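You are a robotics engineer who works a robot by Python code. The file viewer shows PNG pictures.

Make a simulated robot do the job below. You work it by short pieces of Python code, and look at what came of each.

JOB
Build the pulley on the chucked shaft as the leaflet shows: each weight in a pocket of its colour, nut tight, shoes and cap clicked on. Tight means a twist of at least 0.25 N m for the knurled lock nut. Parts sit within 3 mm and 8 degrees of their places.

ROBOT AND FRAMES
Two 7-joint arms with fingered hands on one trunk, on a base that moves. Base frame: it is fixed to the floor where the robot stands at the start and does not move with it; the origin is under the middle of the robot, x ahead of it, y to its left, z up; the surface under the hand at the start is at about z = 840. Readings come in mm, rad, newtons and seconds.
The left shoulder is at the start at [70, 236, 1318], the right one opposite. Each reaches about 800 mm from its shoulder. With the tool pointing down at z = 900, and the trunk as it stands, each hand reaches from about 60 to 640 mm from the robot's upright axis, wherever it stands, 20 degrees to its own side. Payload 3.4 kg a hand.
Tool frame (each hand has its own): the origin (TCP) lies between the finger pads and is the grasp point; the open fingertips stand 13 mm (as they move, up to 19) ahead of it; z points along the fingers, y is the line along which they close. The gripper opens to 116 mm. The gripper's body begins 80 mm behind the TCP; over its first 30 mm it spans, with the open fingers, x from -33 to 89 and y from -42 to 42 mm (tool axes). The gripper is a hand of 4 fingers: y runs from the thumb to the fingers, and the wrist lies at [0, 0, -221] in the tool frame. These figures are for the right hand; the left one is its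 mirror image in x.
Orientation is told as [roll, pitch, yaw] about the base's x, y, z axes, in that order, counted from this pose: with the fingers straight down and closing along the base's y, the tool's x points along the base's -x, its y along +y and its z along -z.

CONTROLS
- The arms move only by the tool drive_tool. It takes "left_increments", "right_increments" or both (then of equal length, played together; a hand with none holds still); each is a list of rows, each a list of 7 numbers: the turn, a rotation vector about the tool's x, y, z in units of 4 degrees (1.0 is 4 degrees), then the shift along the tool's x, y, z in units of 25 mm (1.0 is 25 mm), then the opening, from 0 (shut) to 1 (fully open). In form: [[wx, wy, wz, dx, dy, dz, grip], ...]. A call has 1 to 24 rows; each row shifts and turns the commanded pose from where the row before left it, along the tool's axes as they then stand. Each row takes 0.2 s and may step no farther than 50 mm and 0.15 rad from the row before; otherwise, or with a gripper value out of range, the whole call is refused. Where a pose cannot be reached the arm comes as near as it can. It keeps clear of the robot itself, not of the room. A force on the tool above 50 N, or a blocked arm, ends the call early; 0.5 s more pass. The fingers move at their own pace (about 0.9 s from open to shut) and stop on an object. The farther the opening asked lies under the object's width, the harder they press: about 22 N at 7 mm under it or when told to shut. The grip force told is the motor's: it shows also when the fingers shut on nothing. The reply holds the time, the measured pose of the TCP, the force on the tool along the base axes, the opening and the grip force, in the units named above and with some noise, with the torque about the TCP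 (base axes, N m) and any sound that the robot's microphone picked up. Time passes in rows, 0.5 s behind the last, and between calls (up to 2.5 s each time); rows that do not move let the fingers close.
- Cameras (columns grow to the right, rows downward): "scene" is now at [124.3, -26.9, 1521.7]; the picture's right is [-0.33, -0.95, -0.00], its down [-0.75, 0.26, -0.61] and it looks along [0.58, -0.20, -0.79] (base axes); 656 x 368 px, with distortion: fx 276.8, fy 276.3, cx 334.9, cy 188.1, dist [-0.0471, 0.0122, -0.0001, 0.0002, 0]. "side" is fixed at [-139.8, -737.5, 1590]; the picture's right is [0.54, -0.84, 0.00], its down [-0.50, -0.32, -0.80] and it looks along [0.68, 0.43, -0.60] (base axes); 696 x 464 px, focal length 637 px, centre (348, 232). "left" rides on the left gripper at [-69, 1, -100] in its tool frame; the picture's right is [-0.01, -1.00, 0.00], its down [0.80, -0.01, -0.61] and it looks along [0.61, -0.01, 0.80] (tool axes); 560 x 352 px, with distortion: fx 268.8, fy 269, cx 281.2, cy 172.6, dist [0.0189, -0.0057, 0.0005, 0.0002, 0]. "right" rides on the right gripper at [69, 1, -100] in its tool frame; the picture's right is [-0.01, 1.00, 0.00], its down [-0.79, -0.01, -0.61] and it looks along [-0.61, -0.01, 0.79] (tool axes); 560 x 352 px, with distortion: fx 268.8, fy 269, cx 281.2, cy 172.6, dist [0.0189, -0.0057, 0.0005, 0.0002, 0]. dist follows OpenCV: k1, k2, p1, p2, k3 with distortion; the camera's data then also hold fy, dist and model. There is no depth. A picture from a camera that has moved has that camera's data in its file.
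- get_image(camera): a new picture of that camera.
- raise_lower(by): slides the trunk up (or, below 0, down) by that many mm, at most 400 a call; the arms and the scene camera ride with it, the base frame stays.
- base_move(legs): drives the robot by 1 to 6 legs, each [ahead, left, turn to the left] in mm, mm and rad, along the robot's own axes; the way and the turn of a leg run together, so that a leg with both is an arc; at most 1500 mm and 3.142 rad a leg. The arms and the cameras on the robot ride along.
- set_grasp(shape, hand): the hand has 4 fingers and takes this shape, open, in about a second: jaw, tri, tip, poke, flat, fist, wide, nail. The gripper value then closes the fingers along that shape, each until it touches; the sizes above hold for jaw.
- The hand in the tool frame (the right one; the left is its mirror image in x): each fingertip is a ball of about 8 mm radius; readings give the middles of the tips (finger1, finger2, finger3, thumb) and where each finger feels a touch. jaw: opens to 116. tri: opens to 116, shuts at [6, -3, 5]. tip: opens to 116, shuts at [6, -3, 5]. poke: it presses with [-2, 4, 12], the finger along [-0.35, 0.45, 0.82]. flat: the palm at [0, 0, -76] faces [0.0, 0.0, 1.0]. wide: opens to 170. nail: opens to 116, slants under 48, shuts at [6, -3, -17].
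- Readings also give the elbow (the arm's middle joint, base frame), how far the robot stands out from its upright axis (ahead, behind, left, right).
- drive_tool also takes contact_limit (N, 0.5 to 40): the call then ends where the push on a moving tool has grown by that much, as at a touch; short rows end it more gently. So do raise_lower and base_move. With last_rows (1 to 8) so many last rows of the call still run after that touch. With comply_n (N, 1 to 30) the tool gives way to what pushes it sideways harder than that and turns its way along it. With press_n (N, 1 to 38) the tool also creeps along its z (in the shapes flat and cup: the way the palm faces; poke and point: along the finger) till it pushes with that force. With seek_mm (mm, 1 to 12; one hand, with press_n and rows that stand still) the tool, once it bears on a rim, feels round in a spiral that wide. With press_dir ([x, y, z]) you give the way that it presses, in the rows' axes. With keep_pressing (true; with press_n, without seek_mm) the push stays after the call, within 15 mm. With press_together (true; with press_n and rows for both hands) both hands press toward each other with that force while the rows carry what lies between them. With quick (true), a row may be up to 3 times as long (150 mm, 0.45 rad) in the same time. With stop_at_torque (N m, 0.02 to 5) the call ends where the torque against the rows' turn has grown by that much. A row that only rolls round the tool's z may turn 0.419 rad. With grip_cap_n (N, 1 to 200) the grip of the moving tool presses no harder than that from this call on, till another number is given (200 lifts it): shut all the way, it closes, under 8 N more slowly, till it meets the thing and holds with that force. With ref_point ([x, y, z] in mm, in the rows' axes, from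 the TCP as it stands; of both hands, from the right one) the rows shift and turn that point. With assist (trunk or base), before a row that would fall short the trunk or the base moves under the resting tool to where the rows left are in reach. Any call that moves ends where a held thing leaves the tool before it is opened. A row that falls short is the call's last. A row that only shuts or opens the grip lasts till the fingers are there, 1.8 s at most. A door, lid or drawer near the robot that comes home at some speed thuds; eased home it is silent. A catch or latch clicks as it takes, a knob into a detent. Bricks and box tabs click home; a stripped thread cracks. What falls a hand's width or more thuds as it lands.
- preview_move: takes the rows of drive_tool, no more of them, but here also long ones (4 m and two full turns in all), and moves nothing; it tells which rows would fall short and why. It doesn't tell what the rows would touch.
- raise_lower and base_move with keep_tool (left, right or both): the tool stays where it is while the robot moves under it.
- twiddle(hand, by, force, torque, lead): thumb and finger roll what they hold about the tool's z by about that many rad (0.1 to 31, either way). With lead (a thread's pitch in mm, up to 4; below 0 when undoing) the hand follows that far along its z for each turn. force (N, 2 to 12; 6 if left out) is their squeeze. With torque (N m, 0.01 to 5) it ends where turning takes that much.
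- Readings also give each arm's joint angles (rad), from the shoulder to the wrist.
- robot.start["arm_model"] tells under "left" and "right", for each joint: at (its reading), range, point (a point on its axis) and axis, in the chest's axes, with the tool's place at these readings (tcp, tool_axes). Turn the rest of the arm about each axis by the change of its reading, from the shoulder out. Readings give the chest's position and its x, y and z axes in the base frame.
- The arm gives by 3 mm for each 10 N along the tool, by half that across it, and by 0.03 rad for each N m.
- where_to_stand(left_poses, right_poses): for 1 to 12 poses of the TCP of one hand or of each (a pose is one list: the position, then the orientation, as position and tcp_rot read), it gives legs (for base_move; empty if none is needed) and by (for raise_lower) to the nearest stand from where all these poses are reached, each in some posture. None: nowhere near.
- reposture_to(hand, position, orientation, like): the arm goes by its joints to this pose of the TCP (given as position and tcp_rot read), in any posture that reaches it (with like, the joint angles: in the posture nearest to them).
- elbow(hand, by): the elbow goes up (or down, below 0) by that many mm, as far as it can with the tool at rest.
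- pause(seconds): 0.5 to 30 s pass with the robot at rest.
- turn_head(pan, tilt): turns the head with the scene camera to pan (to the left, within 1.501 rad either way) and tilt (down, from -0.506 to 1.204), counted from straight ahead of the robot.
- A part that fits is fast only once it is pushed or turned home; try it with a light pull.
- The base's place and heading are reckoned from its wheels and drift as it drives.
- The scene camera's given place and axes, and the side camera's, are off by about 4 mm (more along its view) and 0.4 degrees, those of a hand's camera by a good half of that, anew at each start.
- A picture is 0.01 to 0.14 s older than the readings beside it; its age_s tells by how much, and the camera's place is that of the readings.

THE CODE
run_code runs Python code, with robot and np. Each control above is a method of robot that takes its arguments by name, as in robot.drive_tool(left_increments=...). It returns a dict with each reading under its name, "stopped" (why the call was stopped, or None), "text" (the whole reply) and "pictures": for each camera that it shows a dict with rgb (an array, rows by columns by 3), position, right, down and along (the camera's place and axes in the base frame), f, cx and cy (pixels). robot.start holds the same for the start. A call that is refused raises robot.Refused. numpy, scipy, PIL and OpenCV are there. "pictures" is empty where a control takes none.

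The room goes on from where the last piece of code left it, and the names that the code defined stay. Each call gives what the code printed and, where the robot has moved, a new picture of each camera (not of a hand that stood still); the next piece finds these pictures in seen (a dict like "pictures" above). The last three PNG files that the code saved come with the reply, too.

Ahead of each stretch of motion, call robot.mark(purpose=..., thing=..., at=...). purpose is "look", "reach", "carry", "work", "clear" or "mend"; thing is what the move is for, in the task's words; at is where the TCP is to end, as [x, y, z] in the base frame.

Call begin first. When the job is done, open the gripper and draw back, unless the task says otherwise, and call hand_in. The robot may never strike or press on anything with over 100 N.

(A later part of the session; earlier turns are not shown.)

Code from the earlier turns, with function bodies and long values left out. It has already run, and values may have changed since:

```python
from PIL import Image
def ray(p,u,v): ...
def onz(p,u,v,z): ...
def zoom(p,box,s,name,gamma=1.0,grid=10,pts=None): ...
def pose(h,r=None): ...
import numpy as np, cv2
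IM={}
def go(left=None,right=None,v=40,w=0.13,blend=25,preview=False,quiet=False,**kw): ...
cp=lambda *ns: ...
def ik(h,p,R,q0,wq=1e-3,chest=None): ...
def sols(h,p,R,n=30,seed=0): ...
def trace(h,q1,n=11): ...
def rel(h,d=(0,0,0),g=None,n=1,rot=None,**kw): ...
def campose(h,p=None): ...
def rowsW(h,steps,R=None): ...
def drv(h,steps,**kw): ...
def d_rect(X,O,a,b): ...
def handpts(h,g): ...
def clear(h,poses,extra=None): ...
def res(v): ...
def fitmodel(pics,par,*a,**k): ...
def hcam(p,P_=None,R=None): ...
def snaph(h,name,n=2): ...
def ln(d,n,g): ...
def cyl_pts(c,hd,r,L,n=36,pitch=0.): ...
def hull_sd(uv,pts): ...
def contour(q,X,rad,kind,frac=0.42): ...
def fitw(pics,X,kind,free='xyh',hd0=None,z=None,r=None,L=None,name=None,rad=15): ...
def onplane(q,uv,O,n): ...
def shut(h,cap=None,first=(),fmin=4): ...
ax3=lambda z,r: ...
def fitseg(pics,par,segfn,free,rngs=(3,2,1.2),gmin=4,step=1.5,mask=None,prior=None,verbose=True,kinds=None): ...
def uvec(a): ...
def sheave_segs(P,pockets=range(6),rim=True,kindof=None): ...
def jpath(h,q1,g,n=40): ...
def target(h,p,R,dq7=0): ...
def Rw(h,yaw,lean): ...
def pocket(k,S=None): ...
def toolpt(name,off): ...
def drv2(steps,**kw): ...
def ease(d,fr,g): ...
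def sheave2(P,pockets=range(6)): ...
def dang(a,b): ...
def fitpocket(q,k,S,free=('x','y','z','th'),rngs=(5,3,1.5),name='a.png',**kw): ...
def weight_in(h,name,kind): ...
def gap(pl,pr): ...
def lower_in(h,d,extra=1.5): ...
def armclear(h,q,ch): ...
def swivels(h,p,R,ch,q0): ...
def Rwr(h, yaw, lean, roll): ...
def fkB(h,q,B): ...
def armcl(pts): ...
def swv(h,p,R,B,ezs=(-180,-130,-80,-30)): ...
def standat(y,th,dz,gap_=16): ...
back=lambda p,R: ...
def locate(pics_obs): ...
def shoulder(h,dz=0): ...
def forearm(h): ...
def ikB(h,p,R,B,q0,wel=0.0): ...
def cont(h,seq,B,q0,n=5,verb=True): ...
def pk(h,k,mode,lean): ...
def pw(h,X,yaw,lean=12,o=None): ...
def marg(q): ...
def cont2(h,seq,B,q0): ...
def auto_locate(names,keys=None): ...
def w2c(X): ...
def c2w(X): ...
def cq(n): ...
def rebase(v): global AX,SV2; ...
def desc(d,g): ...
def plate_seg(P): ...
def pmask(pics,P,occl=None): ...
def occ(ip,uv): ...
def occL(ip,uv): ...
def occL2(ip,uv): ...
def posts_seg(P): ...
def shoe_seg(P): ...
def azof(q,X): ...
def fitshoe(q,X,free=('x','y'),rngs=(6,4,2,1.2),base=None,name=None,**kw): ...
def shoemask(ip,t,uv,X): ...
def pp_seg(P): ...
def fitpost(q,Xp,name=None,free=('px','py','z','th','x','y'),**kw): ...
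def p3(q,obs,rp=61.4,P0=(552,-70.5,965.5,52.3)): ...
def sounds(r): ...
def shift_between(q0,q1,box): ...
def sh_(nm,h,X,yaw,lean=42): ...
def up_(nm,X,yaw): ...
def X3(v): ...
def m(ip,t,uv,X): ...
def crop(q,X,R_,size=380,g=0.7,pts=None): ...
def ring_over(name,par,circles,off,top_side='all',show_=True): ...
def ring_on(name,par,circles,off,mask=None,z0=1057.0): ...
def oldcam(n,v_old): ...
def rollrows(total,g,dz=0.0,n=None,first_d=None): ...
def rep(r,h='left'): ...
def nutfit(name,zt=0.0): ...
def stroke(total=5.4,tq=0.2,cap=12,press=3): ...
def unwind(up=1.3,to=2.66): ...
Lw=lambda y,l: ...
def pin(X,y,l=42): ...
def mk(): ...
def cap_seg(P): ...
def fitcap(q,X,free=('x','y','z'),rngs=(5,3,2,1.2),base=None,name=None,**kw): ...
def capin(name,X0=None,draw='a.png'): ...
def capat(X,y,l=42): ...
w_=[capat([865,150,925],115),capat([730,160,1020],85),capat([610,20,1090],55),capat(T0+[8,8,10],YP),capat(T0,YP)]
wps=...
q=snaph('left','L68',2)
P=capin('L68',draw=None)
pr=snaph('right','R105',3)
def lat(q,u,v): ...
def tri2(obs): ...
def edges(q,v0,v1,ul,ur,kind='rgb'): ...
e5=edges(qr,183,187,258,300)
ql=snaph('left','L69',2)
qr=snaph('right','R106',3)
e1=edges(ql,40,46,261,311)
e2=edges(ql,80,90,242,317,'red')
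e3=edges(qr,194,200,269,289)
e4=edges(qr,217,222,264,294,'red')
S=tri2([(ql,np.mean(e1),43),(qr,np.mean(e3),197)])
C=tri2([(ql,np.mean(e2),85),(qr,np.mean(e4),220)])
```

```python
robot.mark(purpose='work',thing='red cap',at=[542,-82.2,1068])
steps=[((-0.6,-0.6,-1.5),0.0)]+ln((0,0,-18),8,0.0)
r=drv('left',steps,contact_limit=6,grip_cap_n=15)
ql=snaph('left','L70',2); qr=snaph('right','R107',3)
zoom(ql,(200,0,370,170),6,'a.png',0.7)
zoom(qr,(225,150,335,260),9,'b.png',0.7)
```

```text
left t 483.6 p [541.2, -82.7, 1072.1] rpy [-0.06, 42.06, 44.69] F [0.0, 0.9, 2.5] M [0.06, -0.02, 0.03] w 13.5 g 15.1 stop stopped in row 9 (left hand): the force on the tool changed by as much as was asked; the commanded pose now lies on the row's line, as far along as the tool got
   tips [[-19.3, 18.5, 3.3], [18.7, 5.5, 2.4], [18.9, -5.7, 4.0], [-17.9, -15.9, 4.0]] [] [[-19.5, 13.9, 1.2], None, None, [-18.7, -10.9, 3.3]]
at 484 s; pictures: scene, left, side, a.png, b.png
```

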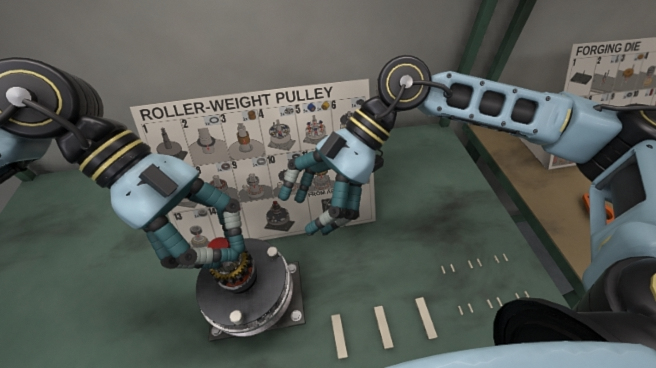

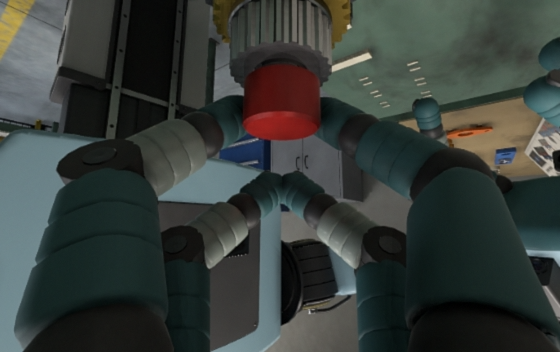

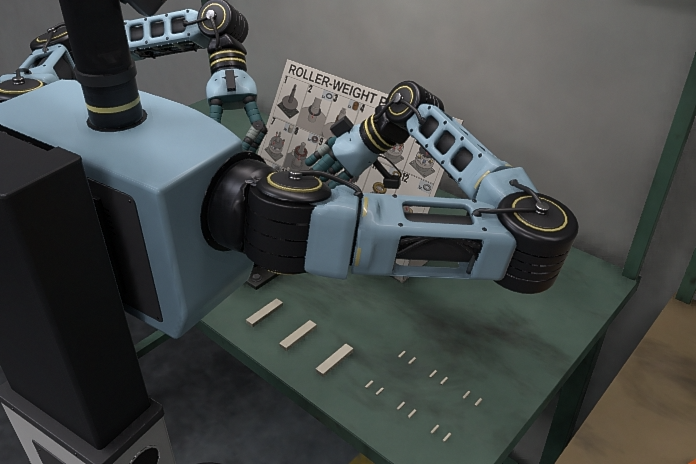

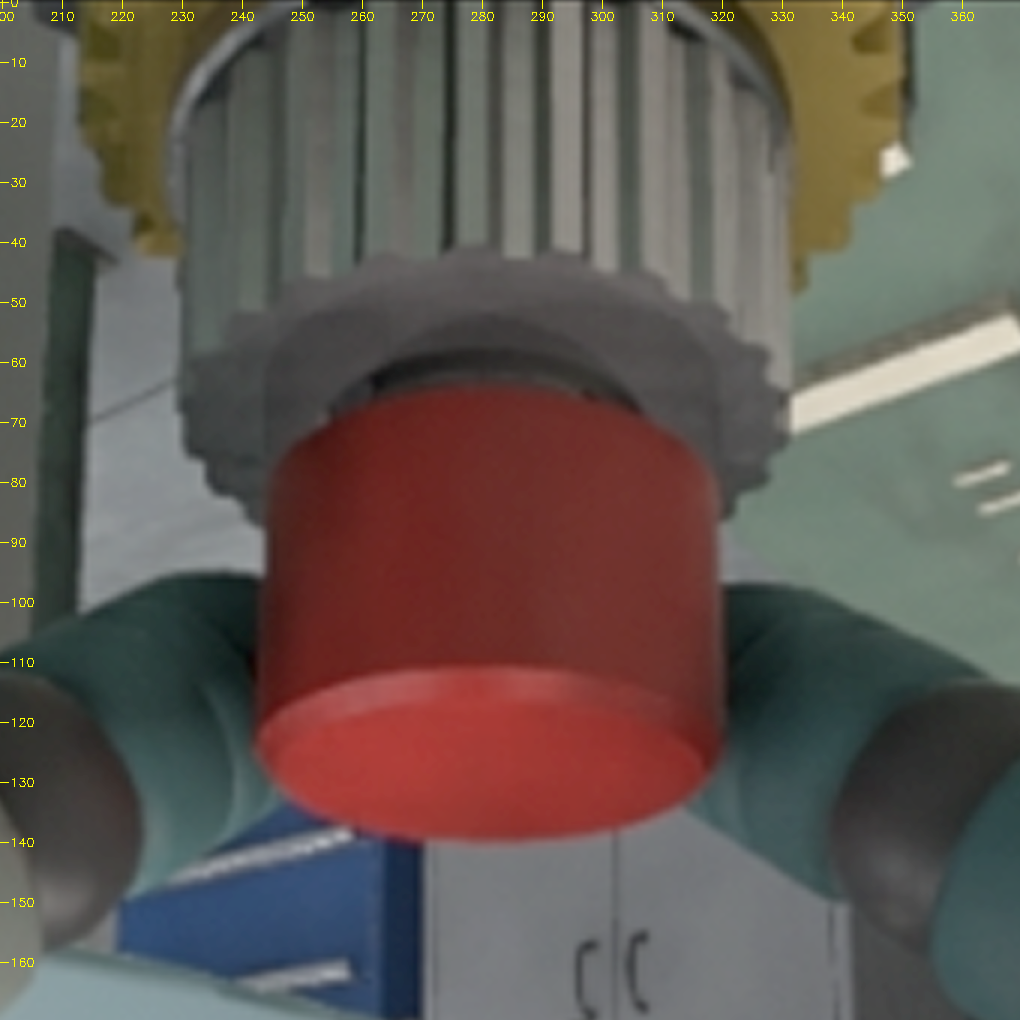

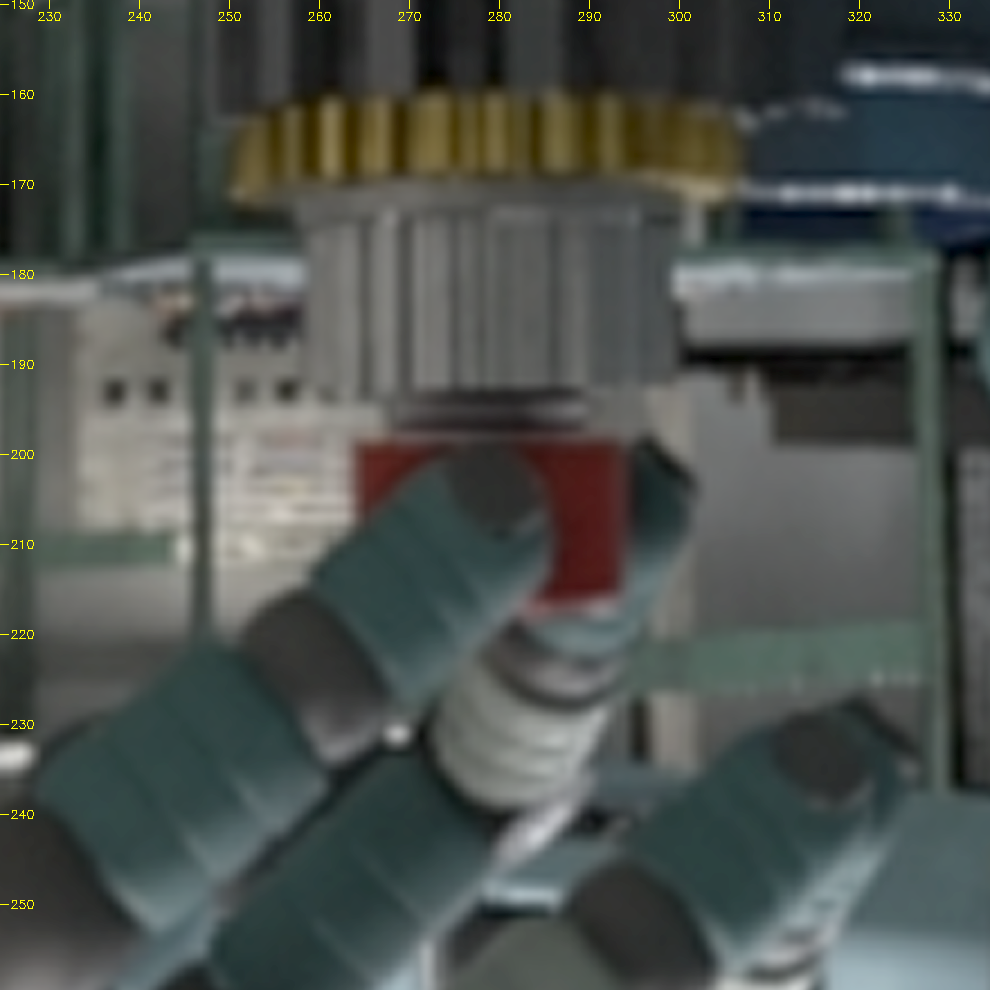

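```python
r=drv('left',ln((0,0,-6),6,0.0),contact_limit=12,grip_cap_n=18)
sounds(r)
ql=snaph('left','L71',2); qr=snaph('right','R108',3)
zoom(ql,(200,0,370,170),6,'a.png',0.7)
zoom(qr,(225,150,335,260),9,'b.png',0.7)
```

```text
left t 484.9 p [539.7, -83.7, 1069.4] rpy [-0.17, 42.0, 44.63] F [-2.1, -1.4, 10.9] M [0.08, -0.06, 0.01] w 14.2 g 18.4 stop None
   tips [[-19.5, 17.5, 3.2], [18.9, 4.8, 3.3], [19.0, -5.2, 2.1], [-19.1, -15.8, 4.0]] ['heard: snap'] [[-19.8, 13.9, 1.9], None, None, [-19.9, -11.3, 2.9]]
['heard: snap'] {}
at 485 s; pictures: scene, side, a.png, b.png
```

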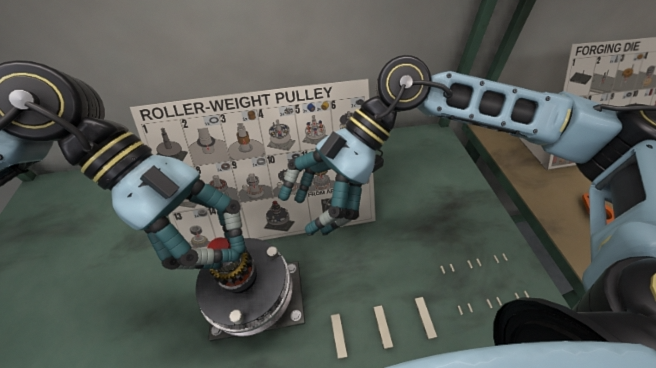

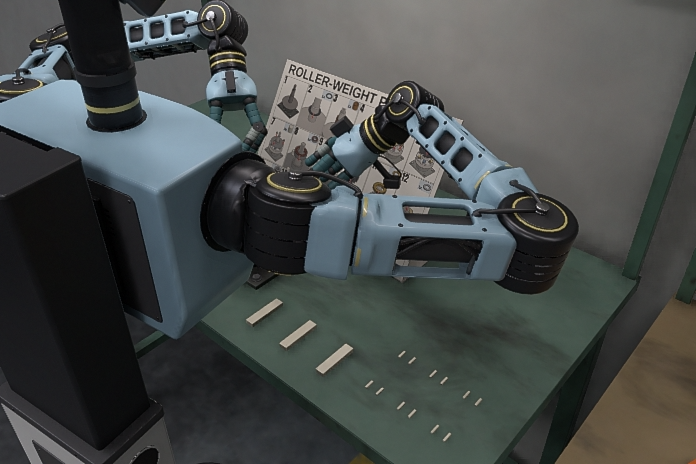

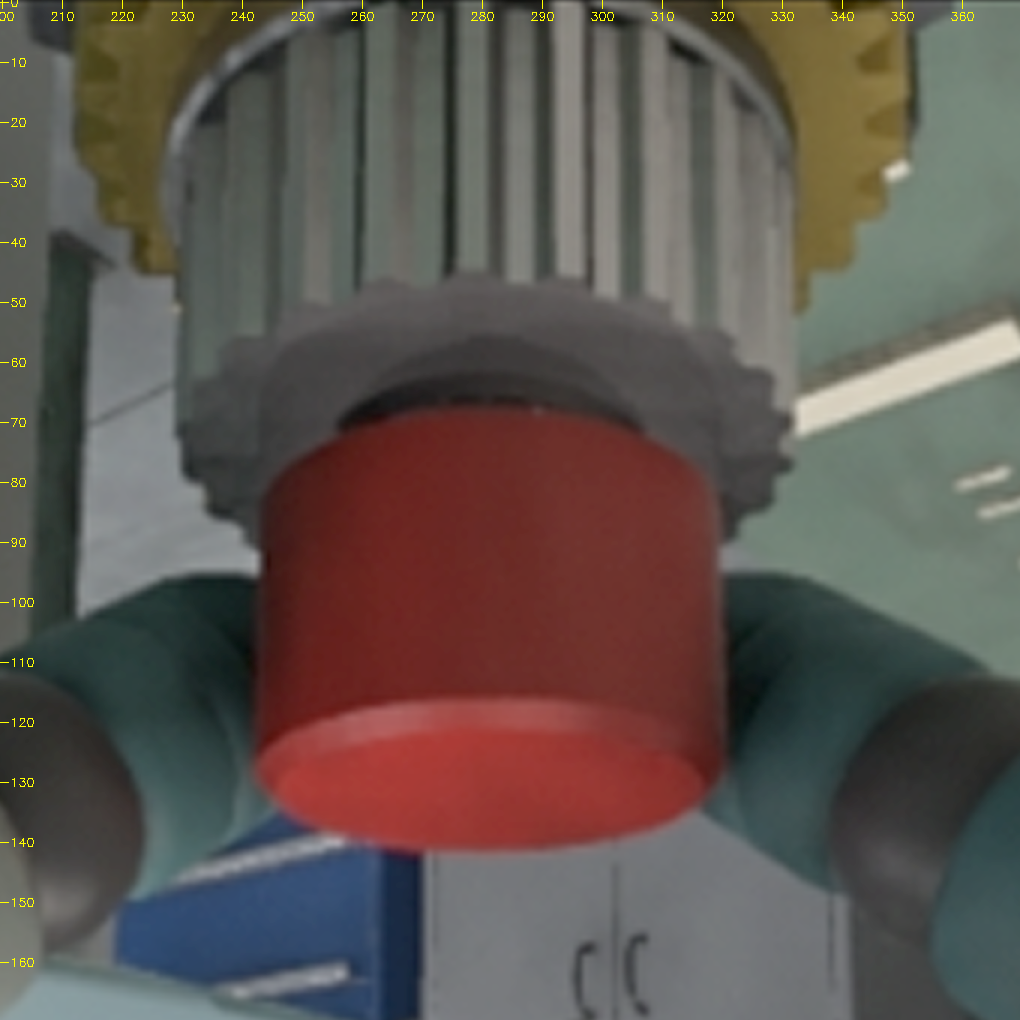

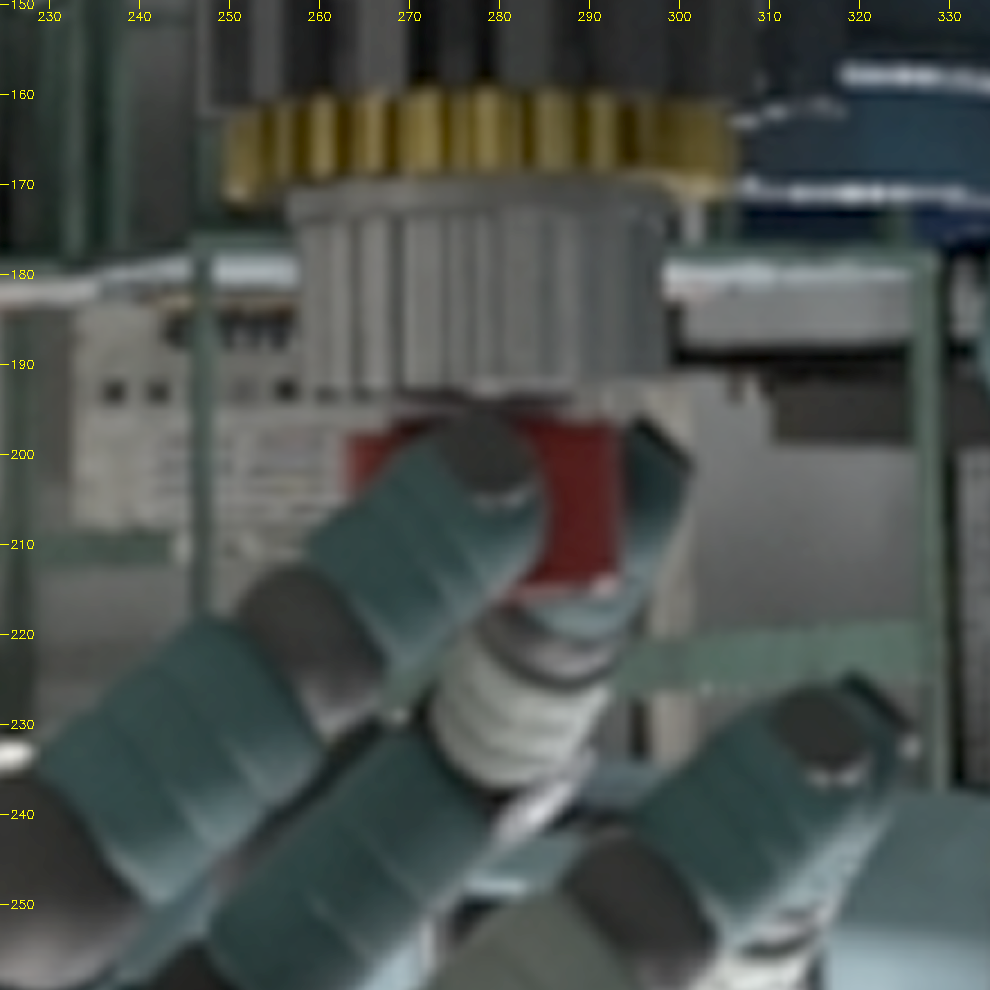

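```python
r=drv('left',[((0.3,0.3,2.0),0.0),((0.2,0.2,1.6),0.0),((0,0,1.2),0.0),((0,0,0),0.0),((0,0,0),0.0)])
sounds(r); print(r.get('left_mean force'))
ql=snaph('left','L72',2); qr=snaph('right','R109',3)
zoom(ql,(200,0,370,170),6,'a.png',0.7)
zoom(qr,(225,150,335,260),9,'b.png',0.7)
```

```text
left t 486.0 p [541.6, -84.1, 1070.2] rpy [-0.11, 42.06, 44.52] F [-1.9, -2.6, 3.1] M [-0.03, -0.03, 0.04] w 14.2 g 18.1 stop None
   tips [[-19.5, 17.5, 3.2], [18.9, 4.8, 3.3], [19.0, -5.2, 2.1], [-19.1, -15.8, 4.0]] [] [[-20.3, 13.9, 1.4], None, None, [-20.2, -11.5, 2.4]]
[] {}
[-1.78, -1.83, 3.54]
at 486 s; pictures: scene, side, a.png, b.png
```

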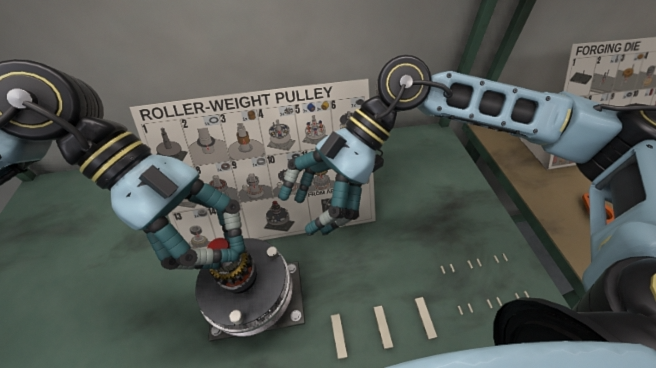

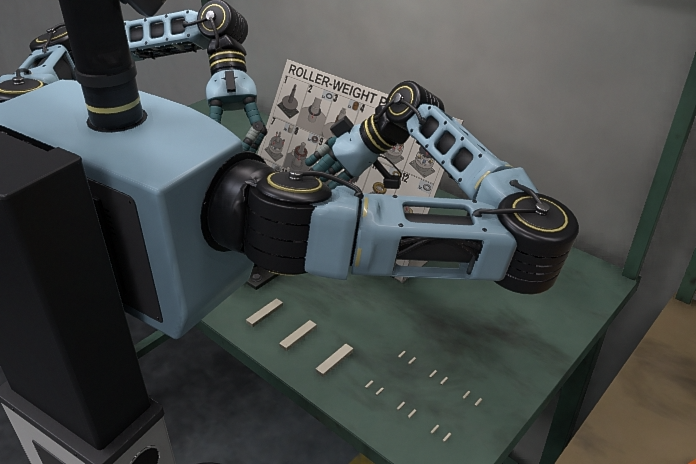

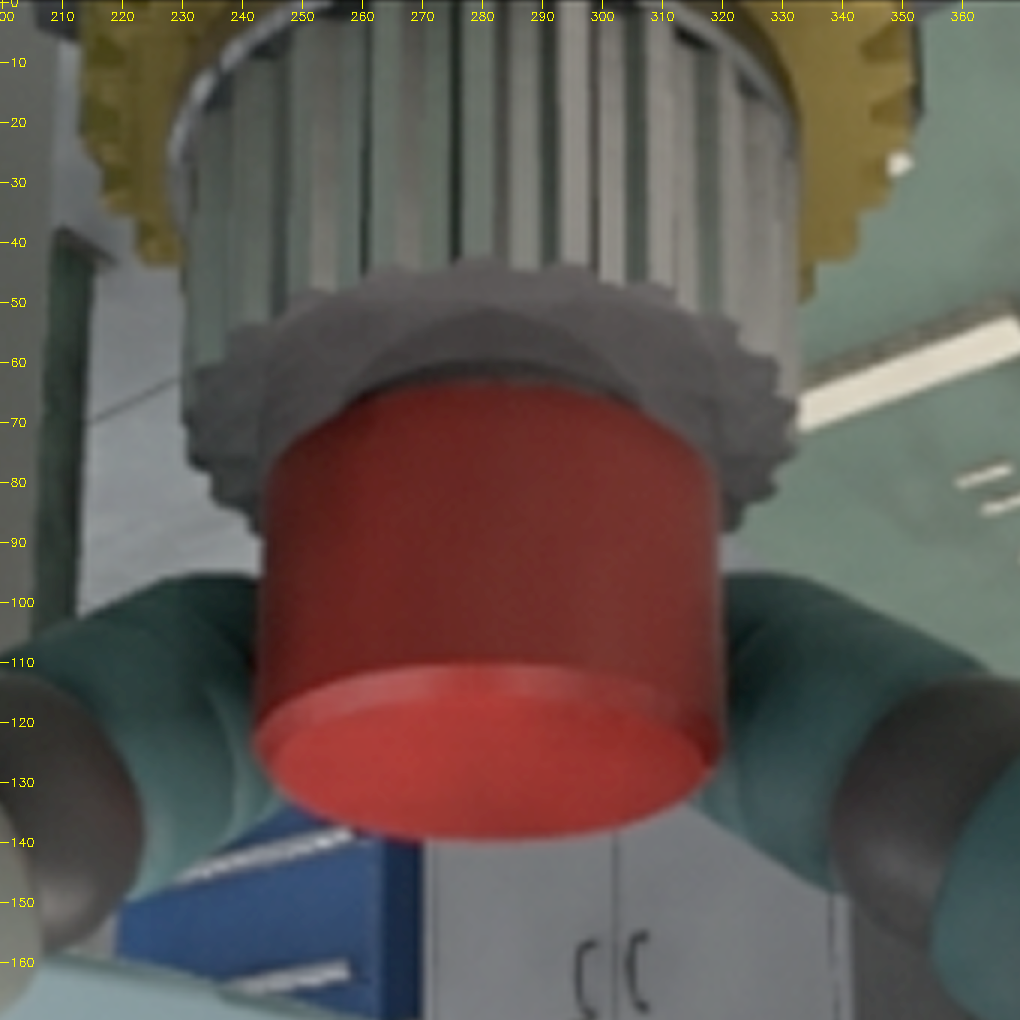

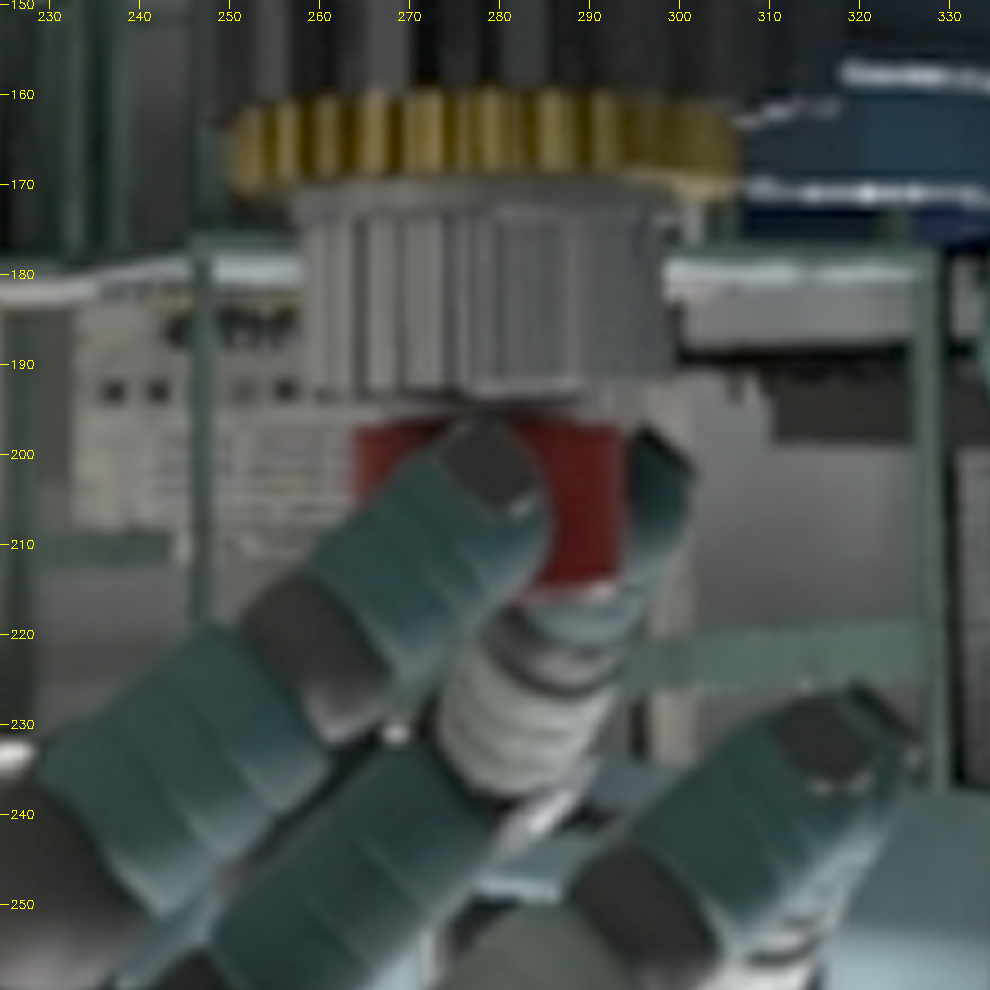

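```python
r=drv('left',[((-0.4,-0.4,2.0),0.0),((-0.3,-0.3,1.7),0.0),((0,0,0),0.0),((0,0,0),0.0)])
sounds(r); print(r.get('left_mean force'))
ql=snaph('left','L73',2); qr=snaph('right','R110',3)
zoom(ql,(200,0,370,170),6,'a.png',0.7)
zoom(qr,(225,150,335,260),9,'b.png',0.7)
```

```text
left t 486.9 p [541.6, -83.5, 1071.7] rpy [0.0, 42.34, 44.63] F [-3.3, -0.8, -4.4] M [-0.11, 0.05, 0.01] w 14.1 g 17.5 stop None
   tips [[-19.1, 18.9, 2.7], [18.9, 4.8, 3.3], [19.0, -5.2, 2.1], [-19.1, -15.8, 4.0]] [] [[-19.6, 13.8, 2.4], None, None, [-20.5, -10.8, 2.7]]
[] {}
[-2.97, -1.17, -3.66]
at 487 s; pictures: scene, side, a.png, b.png
```

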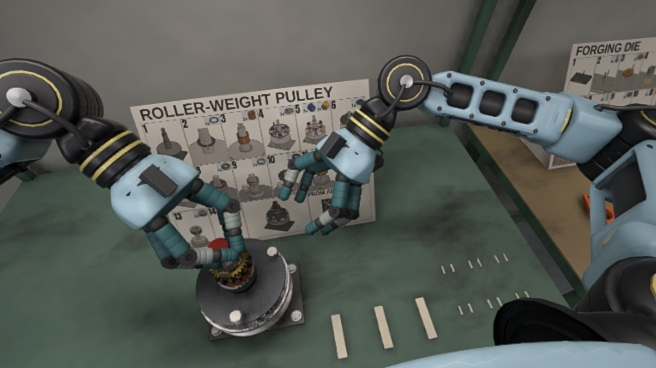

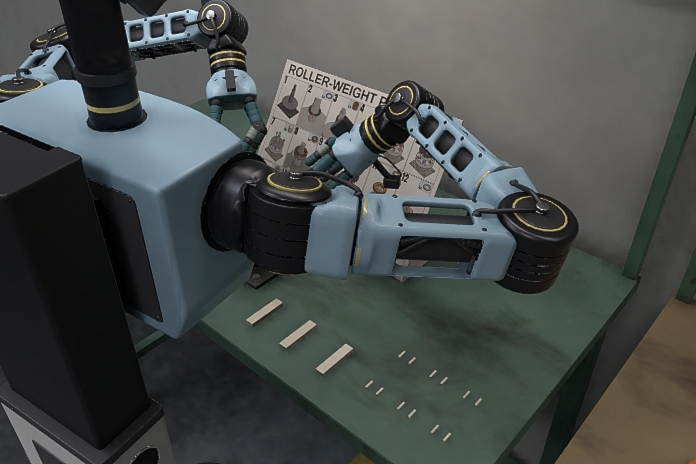

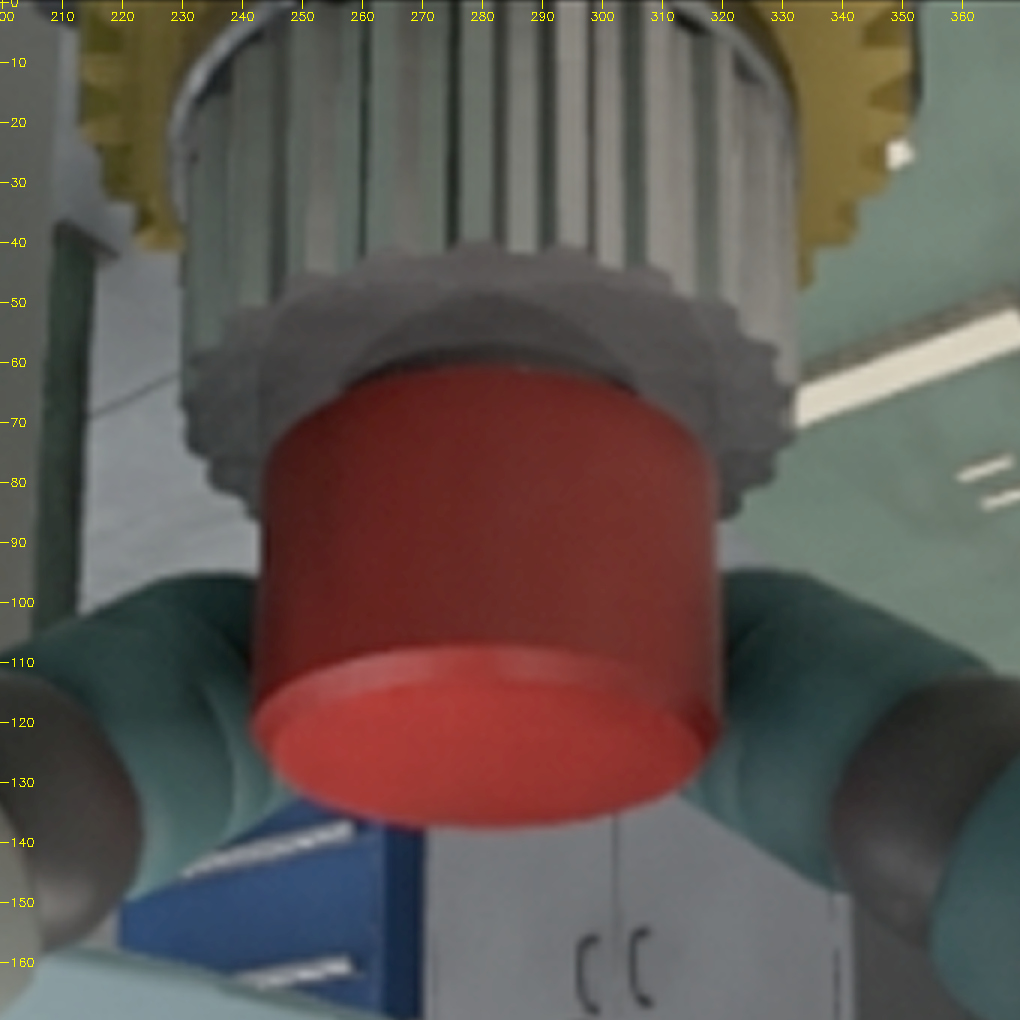

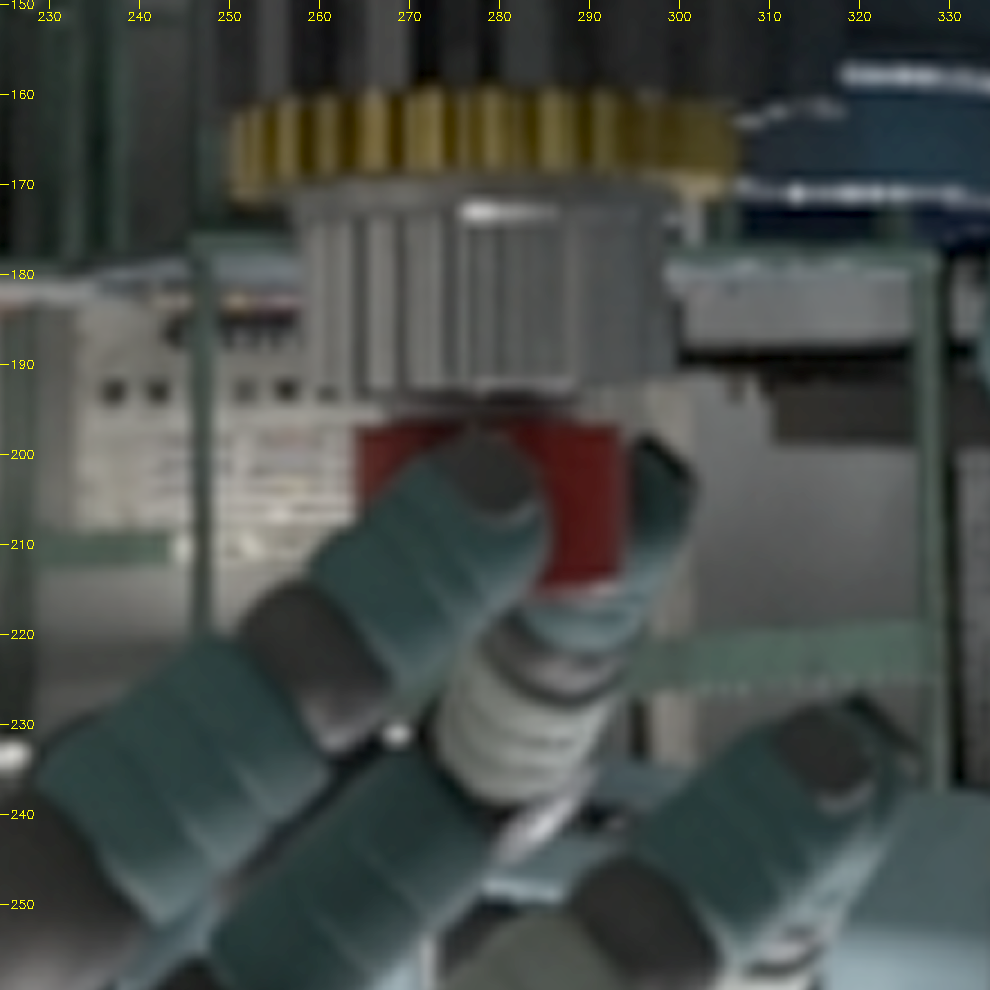

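```python
p,R=pose('left'); pR,RR=pose('right')
tl=p-R[:,2]*130; tr=pR-RR[:,2]*75
print(tl,tr)
clear('left',[(p-R[:,2]*t,R,0.42+t/300) for t in np.linspace(15,130,8)]); clear('right',[(pR-RR[:,2]*t,RR,0.8) for t in np.linspace(0,75,6)])
robot.mark(purpose='clear',thing='red cap',at=[float(x) for x in tl])
r=drv('left',[((-0.8,-0.3,-1.7),0.0),((0,0,0),0.42)])
qr=snaph('right','R111',3); ql=snaph('left','L74',2)
zoom(qr,(225,150,335,260),9,'b.png',0.7)
if r['left_width']>42 and r['left_grasp_force']<1:
    p,R=pose('left')
    r=go(left=[(p-R[:,2]*35,None,0.45,20),(p-R[:,2]*130,None,0.8)],right=[(tr,None,0.8)],v=34)
```

```text
[ 603.9  -22.  1167.8] [ 608.5 -247.5 1079.7]
left clear {'leaf': 149, 'shaft': 17, 'table': 218, 'disc': 86, 'wall': 259} wrist dist 363 432
right clear {'leaf': 82, 'shaft': 105, 'table': 164, 'disc': 76, 'wall': 235} wrist dist 335 357
left t 488.4 p [541.4, -83.0, 1071.7] rpy [0.0, 42.23, 44.63] F [0.3, -0.1, -0.8] M [-0.02, -0.02, -0.01] w 49.0 g 0.0 stop None
   tips [[-18.7, 32.1, 3.9], [19.2, 32.8, 4.2], [19.3, -31.6, 4.3], [-18.7, -32.3, 4.7]] [] None
left t 490.1 p [603.6, -22.3, 1168.7] rpy [-0.11, 42.23, 44.63] F [0.6, -0.1, 0.0] M [0.01, 0.02, -0.04] w 93.1 g 0.1 stop None
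   err [ 0.  -0.7  0.7] [-0.06, -0.06, 0.08] tips [[-18.9, 53.8, 5.6], [19.1, 54.3, 5.1], [18.9, -54.2, 4.4], [-18.8, -53.8, 4.5]] q [1.616, 0.801, -1.152, 1.682, -0.724, 1.822, 0.384]
right t 490.1 p [609.1, -247.7, 1080.6] rpy [0.23, -48.01, 107.77] F [-0.1, -0.2, 0.2] M [0.03, 0.0, -0.05] w 91.2 g 0.1 stop None
   err [ 0.6 -0.2  0.9] [-0.0, -0.0, 0.0] tips [[19.2, 54.3, 4.1], [-18.4, 54.0, 5.4], [-18.9, -54.1, 5.4], [18.7, -53.9, 4.3]] q [1.367, 1.15, -1.18, 2.026, -0.846, 1.335, 0.546]
["left joints allow a turn about the tool's z of: [3.491, -3.316]", "right joints allow a turn about the tool's z of: [2.618, -3.665]"]
at 490 s; pictures: scene, right, left, side, b.png
```

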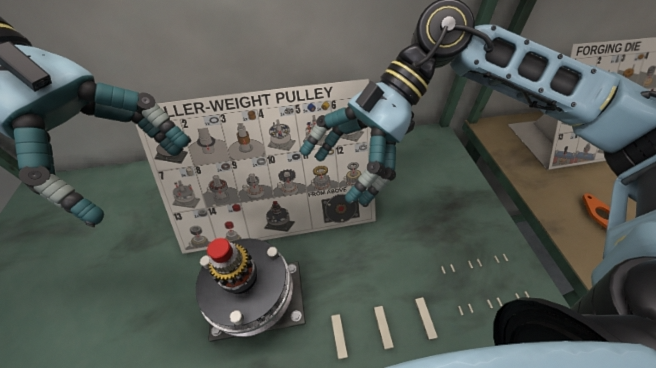

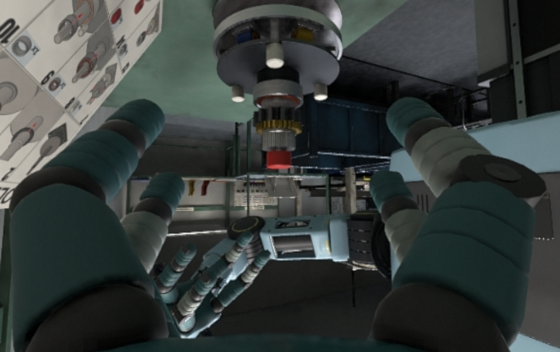

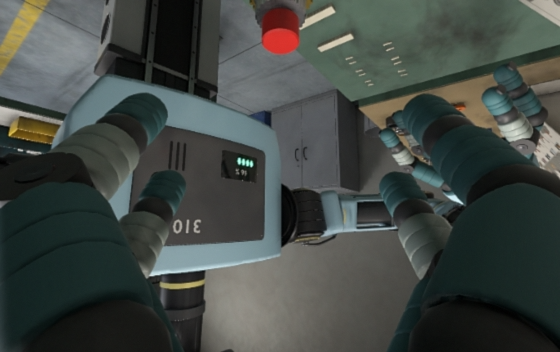

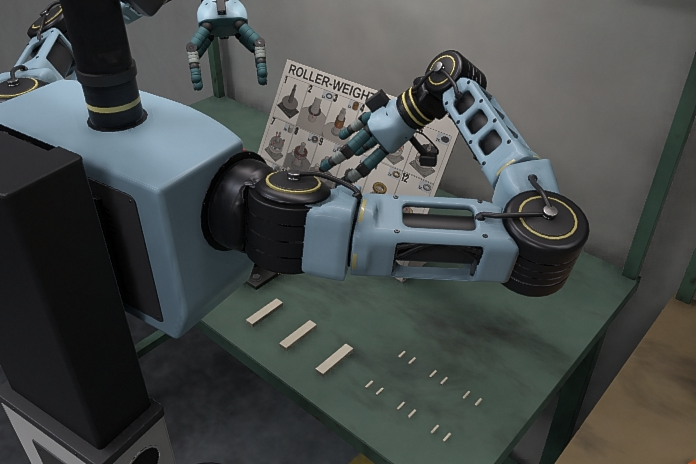

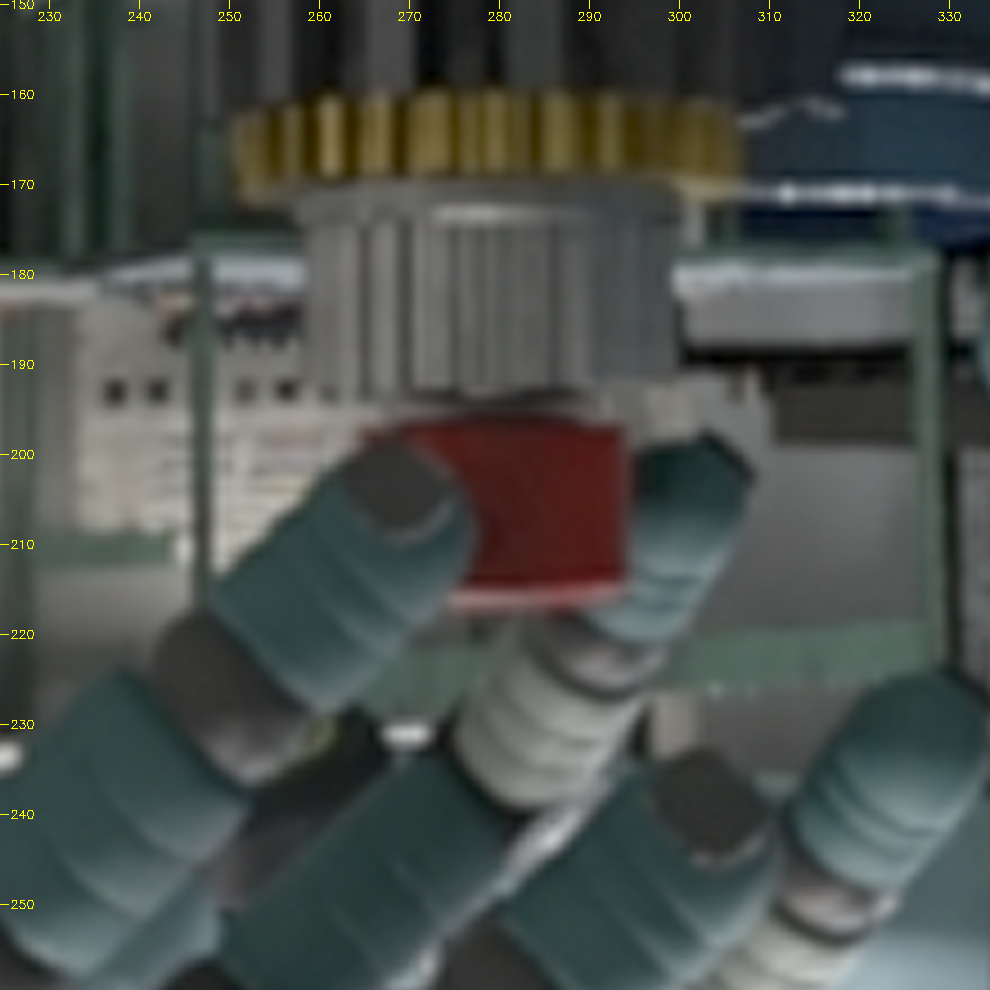

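```python
qr=snaph('right','R112',3)
o=zoom(qr,(200,0,360,185),6,None,0.65,grid=0); Image.fromarray(o[::-1,::-1]).save('a.png')
s=robot.get_image(camera='scene')['pictures']['scene']
zoom(s,(160,150,390,350),5,'b.png',0.75,grid=0)
Pf=fitcap(qr,[552.5,-70.3,1044.5],free=('x','y','z'),rngs=(3,2,1.2))
a=zoom(IM['R104'],(200,60,360,225),4,None,0.65,grid=0)[::-1,::-1]; b=zoom(IM['R111'],(200,60,360,225),4,None,0.65,grid=0)[::-1,::-1]
Image.fromarray(np.hstack([a,b])).save('c.png')
```

```text
{'r': 14.0, 'h': 17.01, 'c': 1.13, 'x': 555.37, 'y': -77.56, 'z': 1047.25, 'az': -72.53} n 59 mad 0.21
at 490 s; pictures: a.png, b.png, c.png
```

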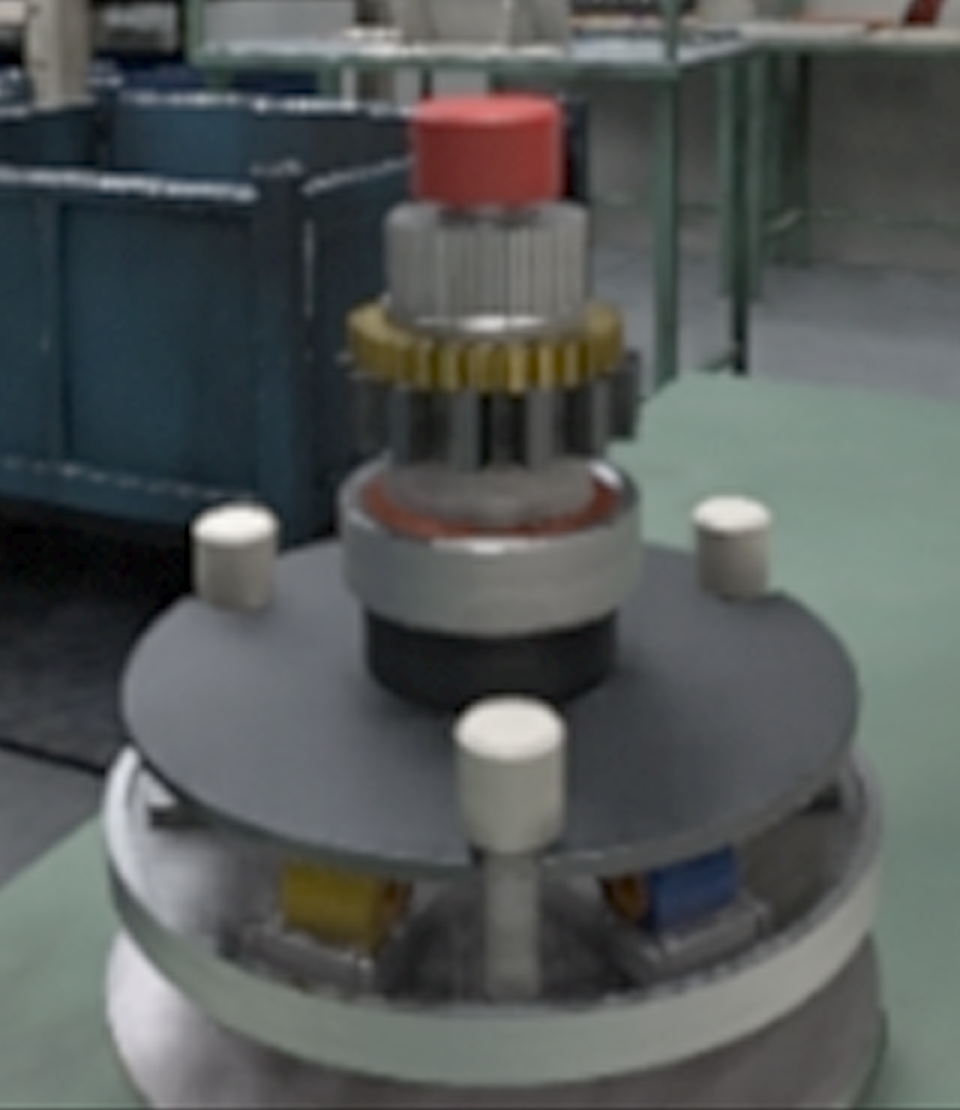

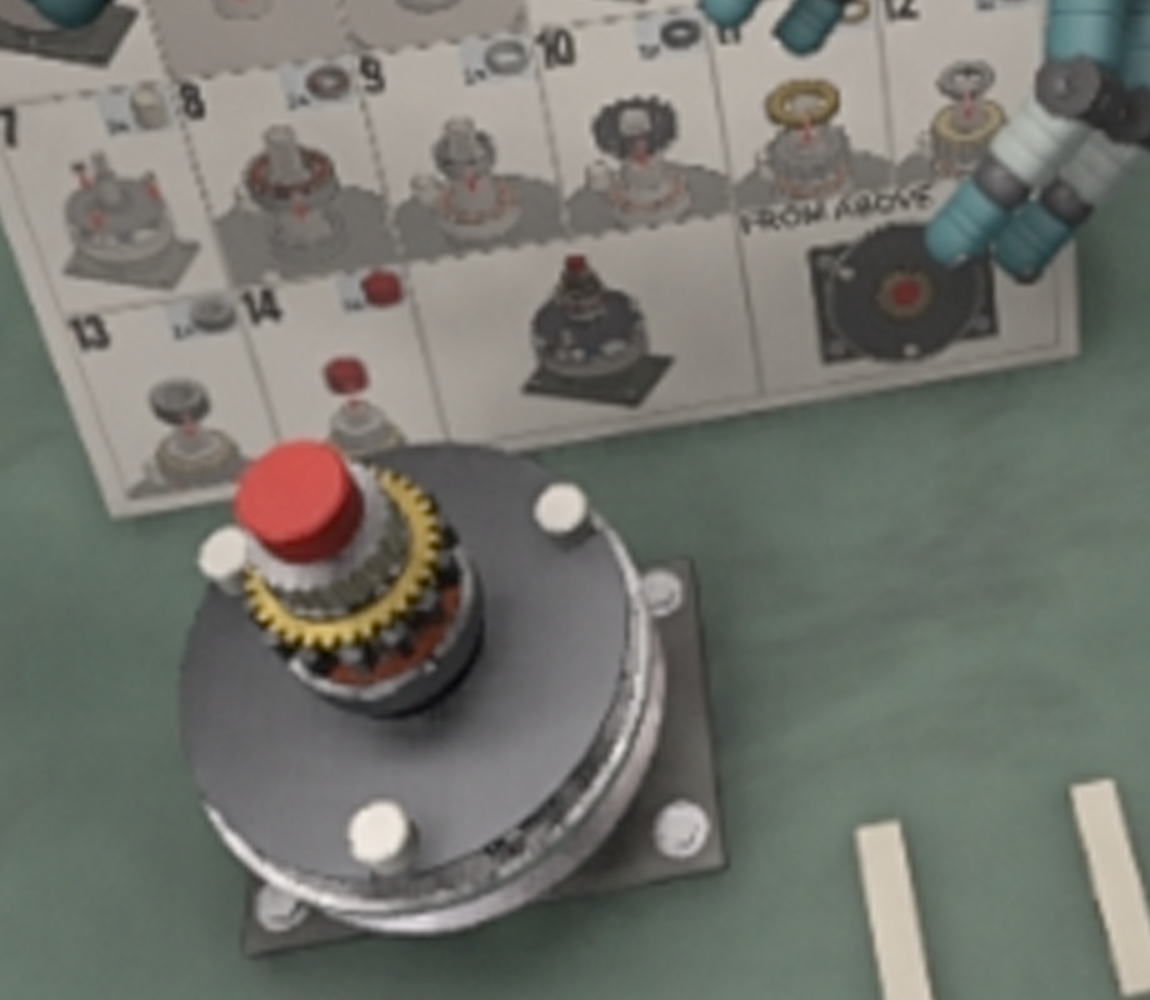

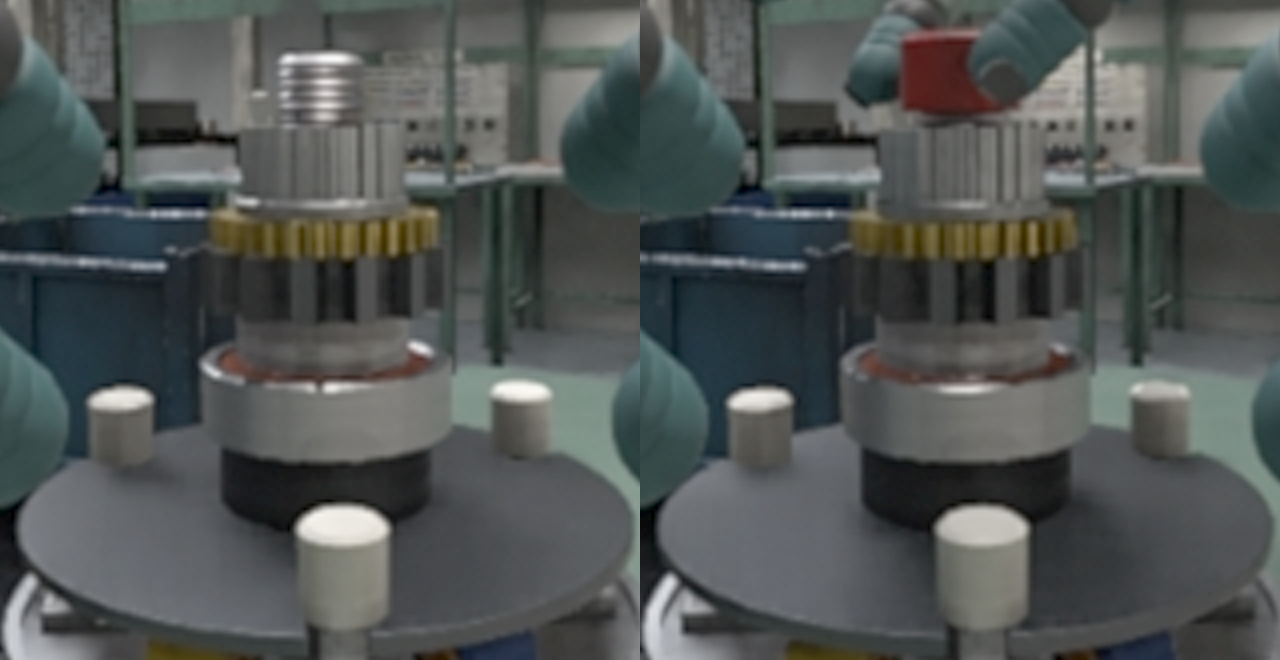

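Request:
hand_in()

```text
Handed in.
```

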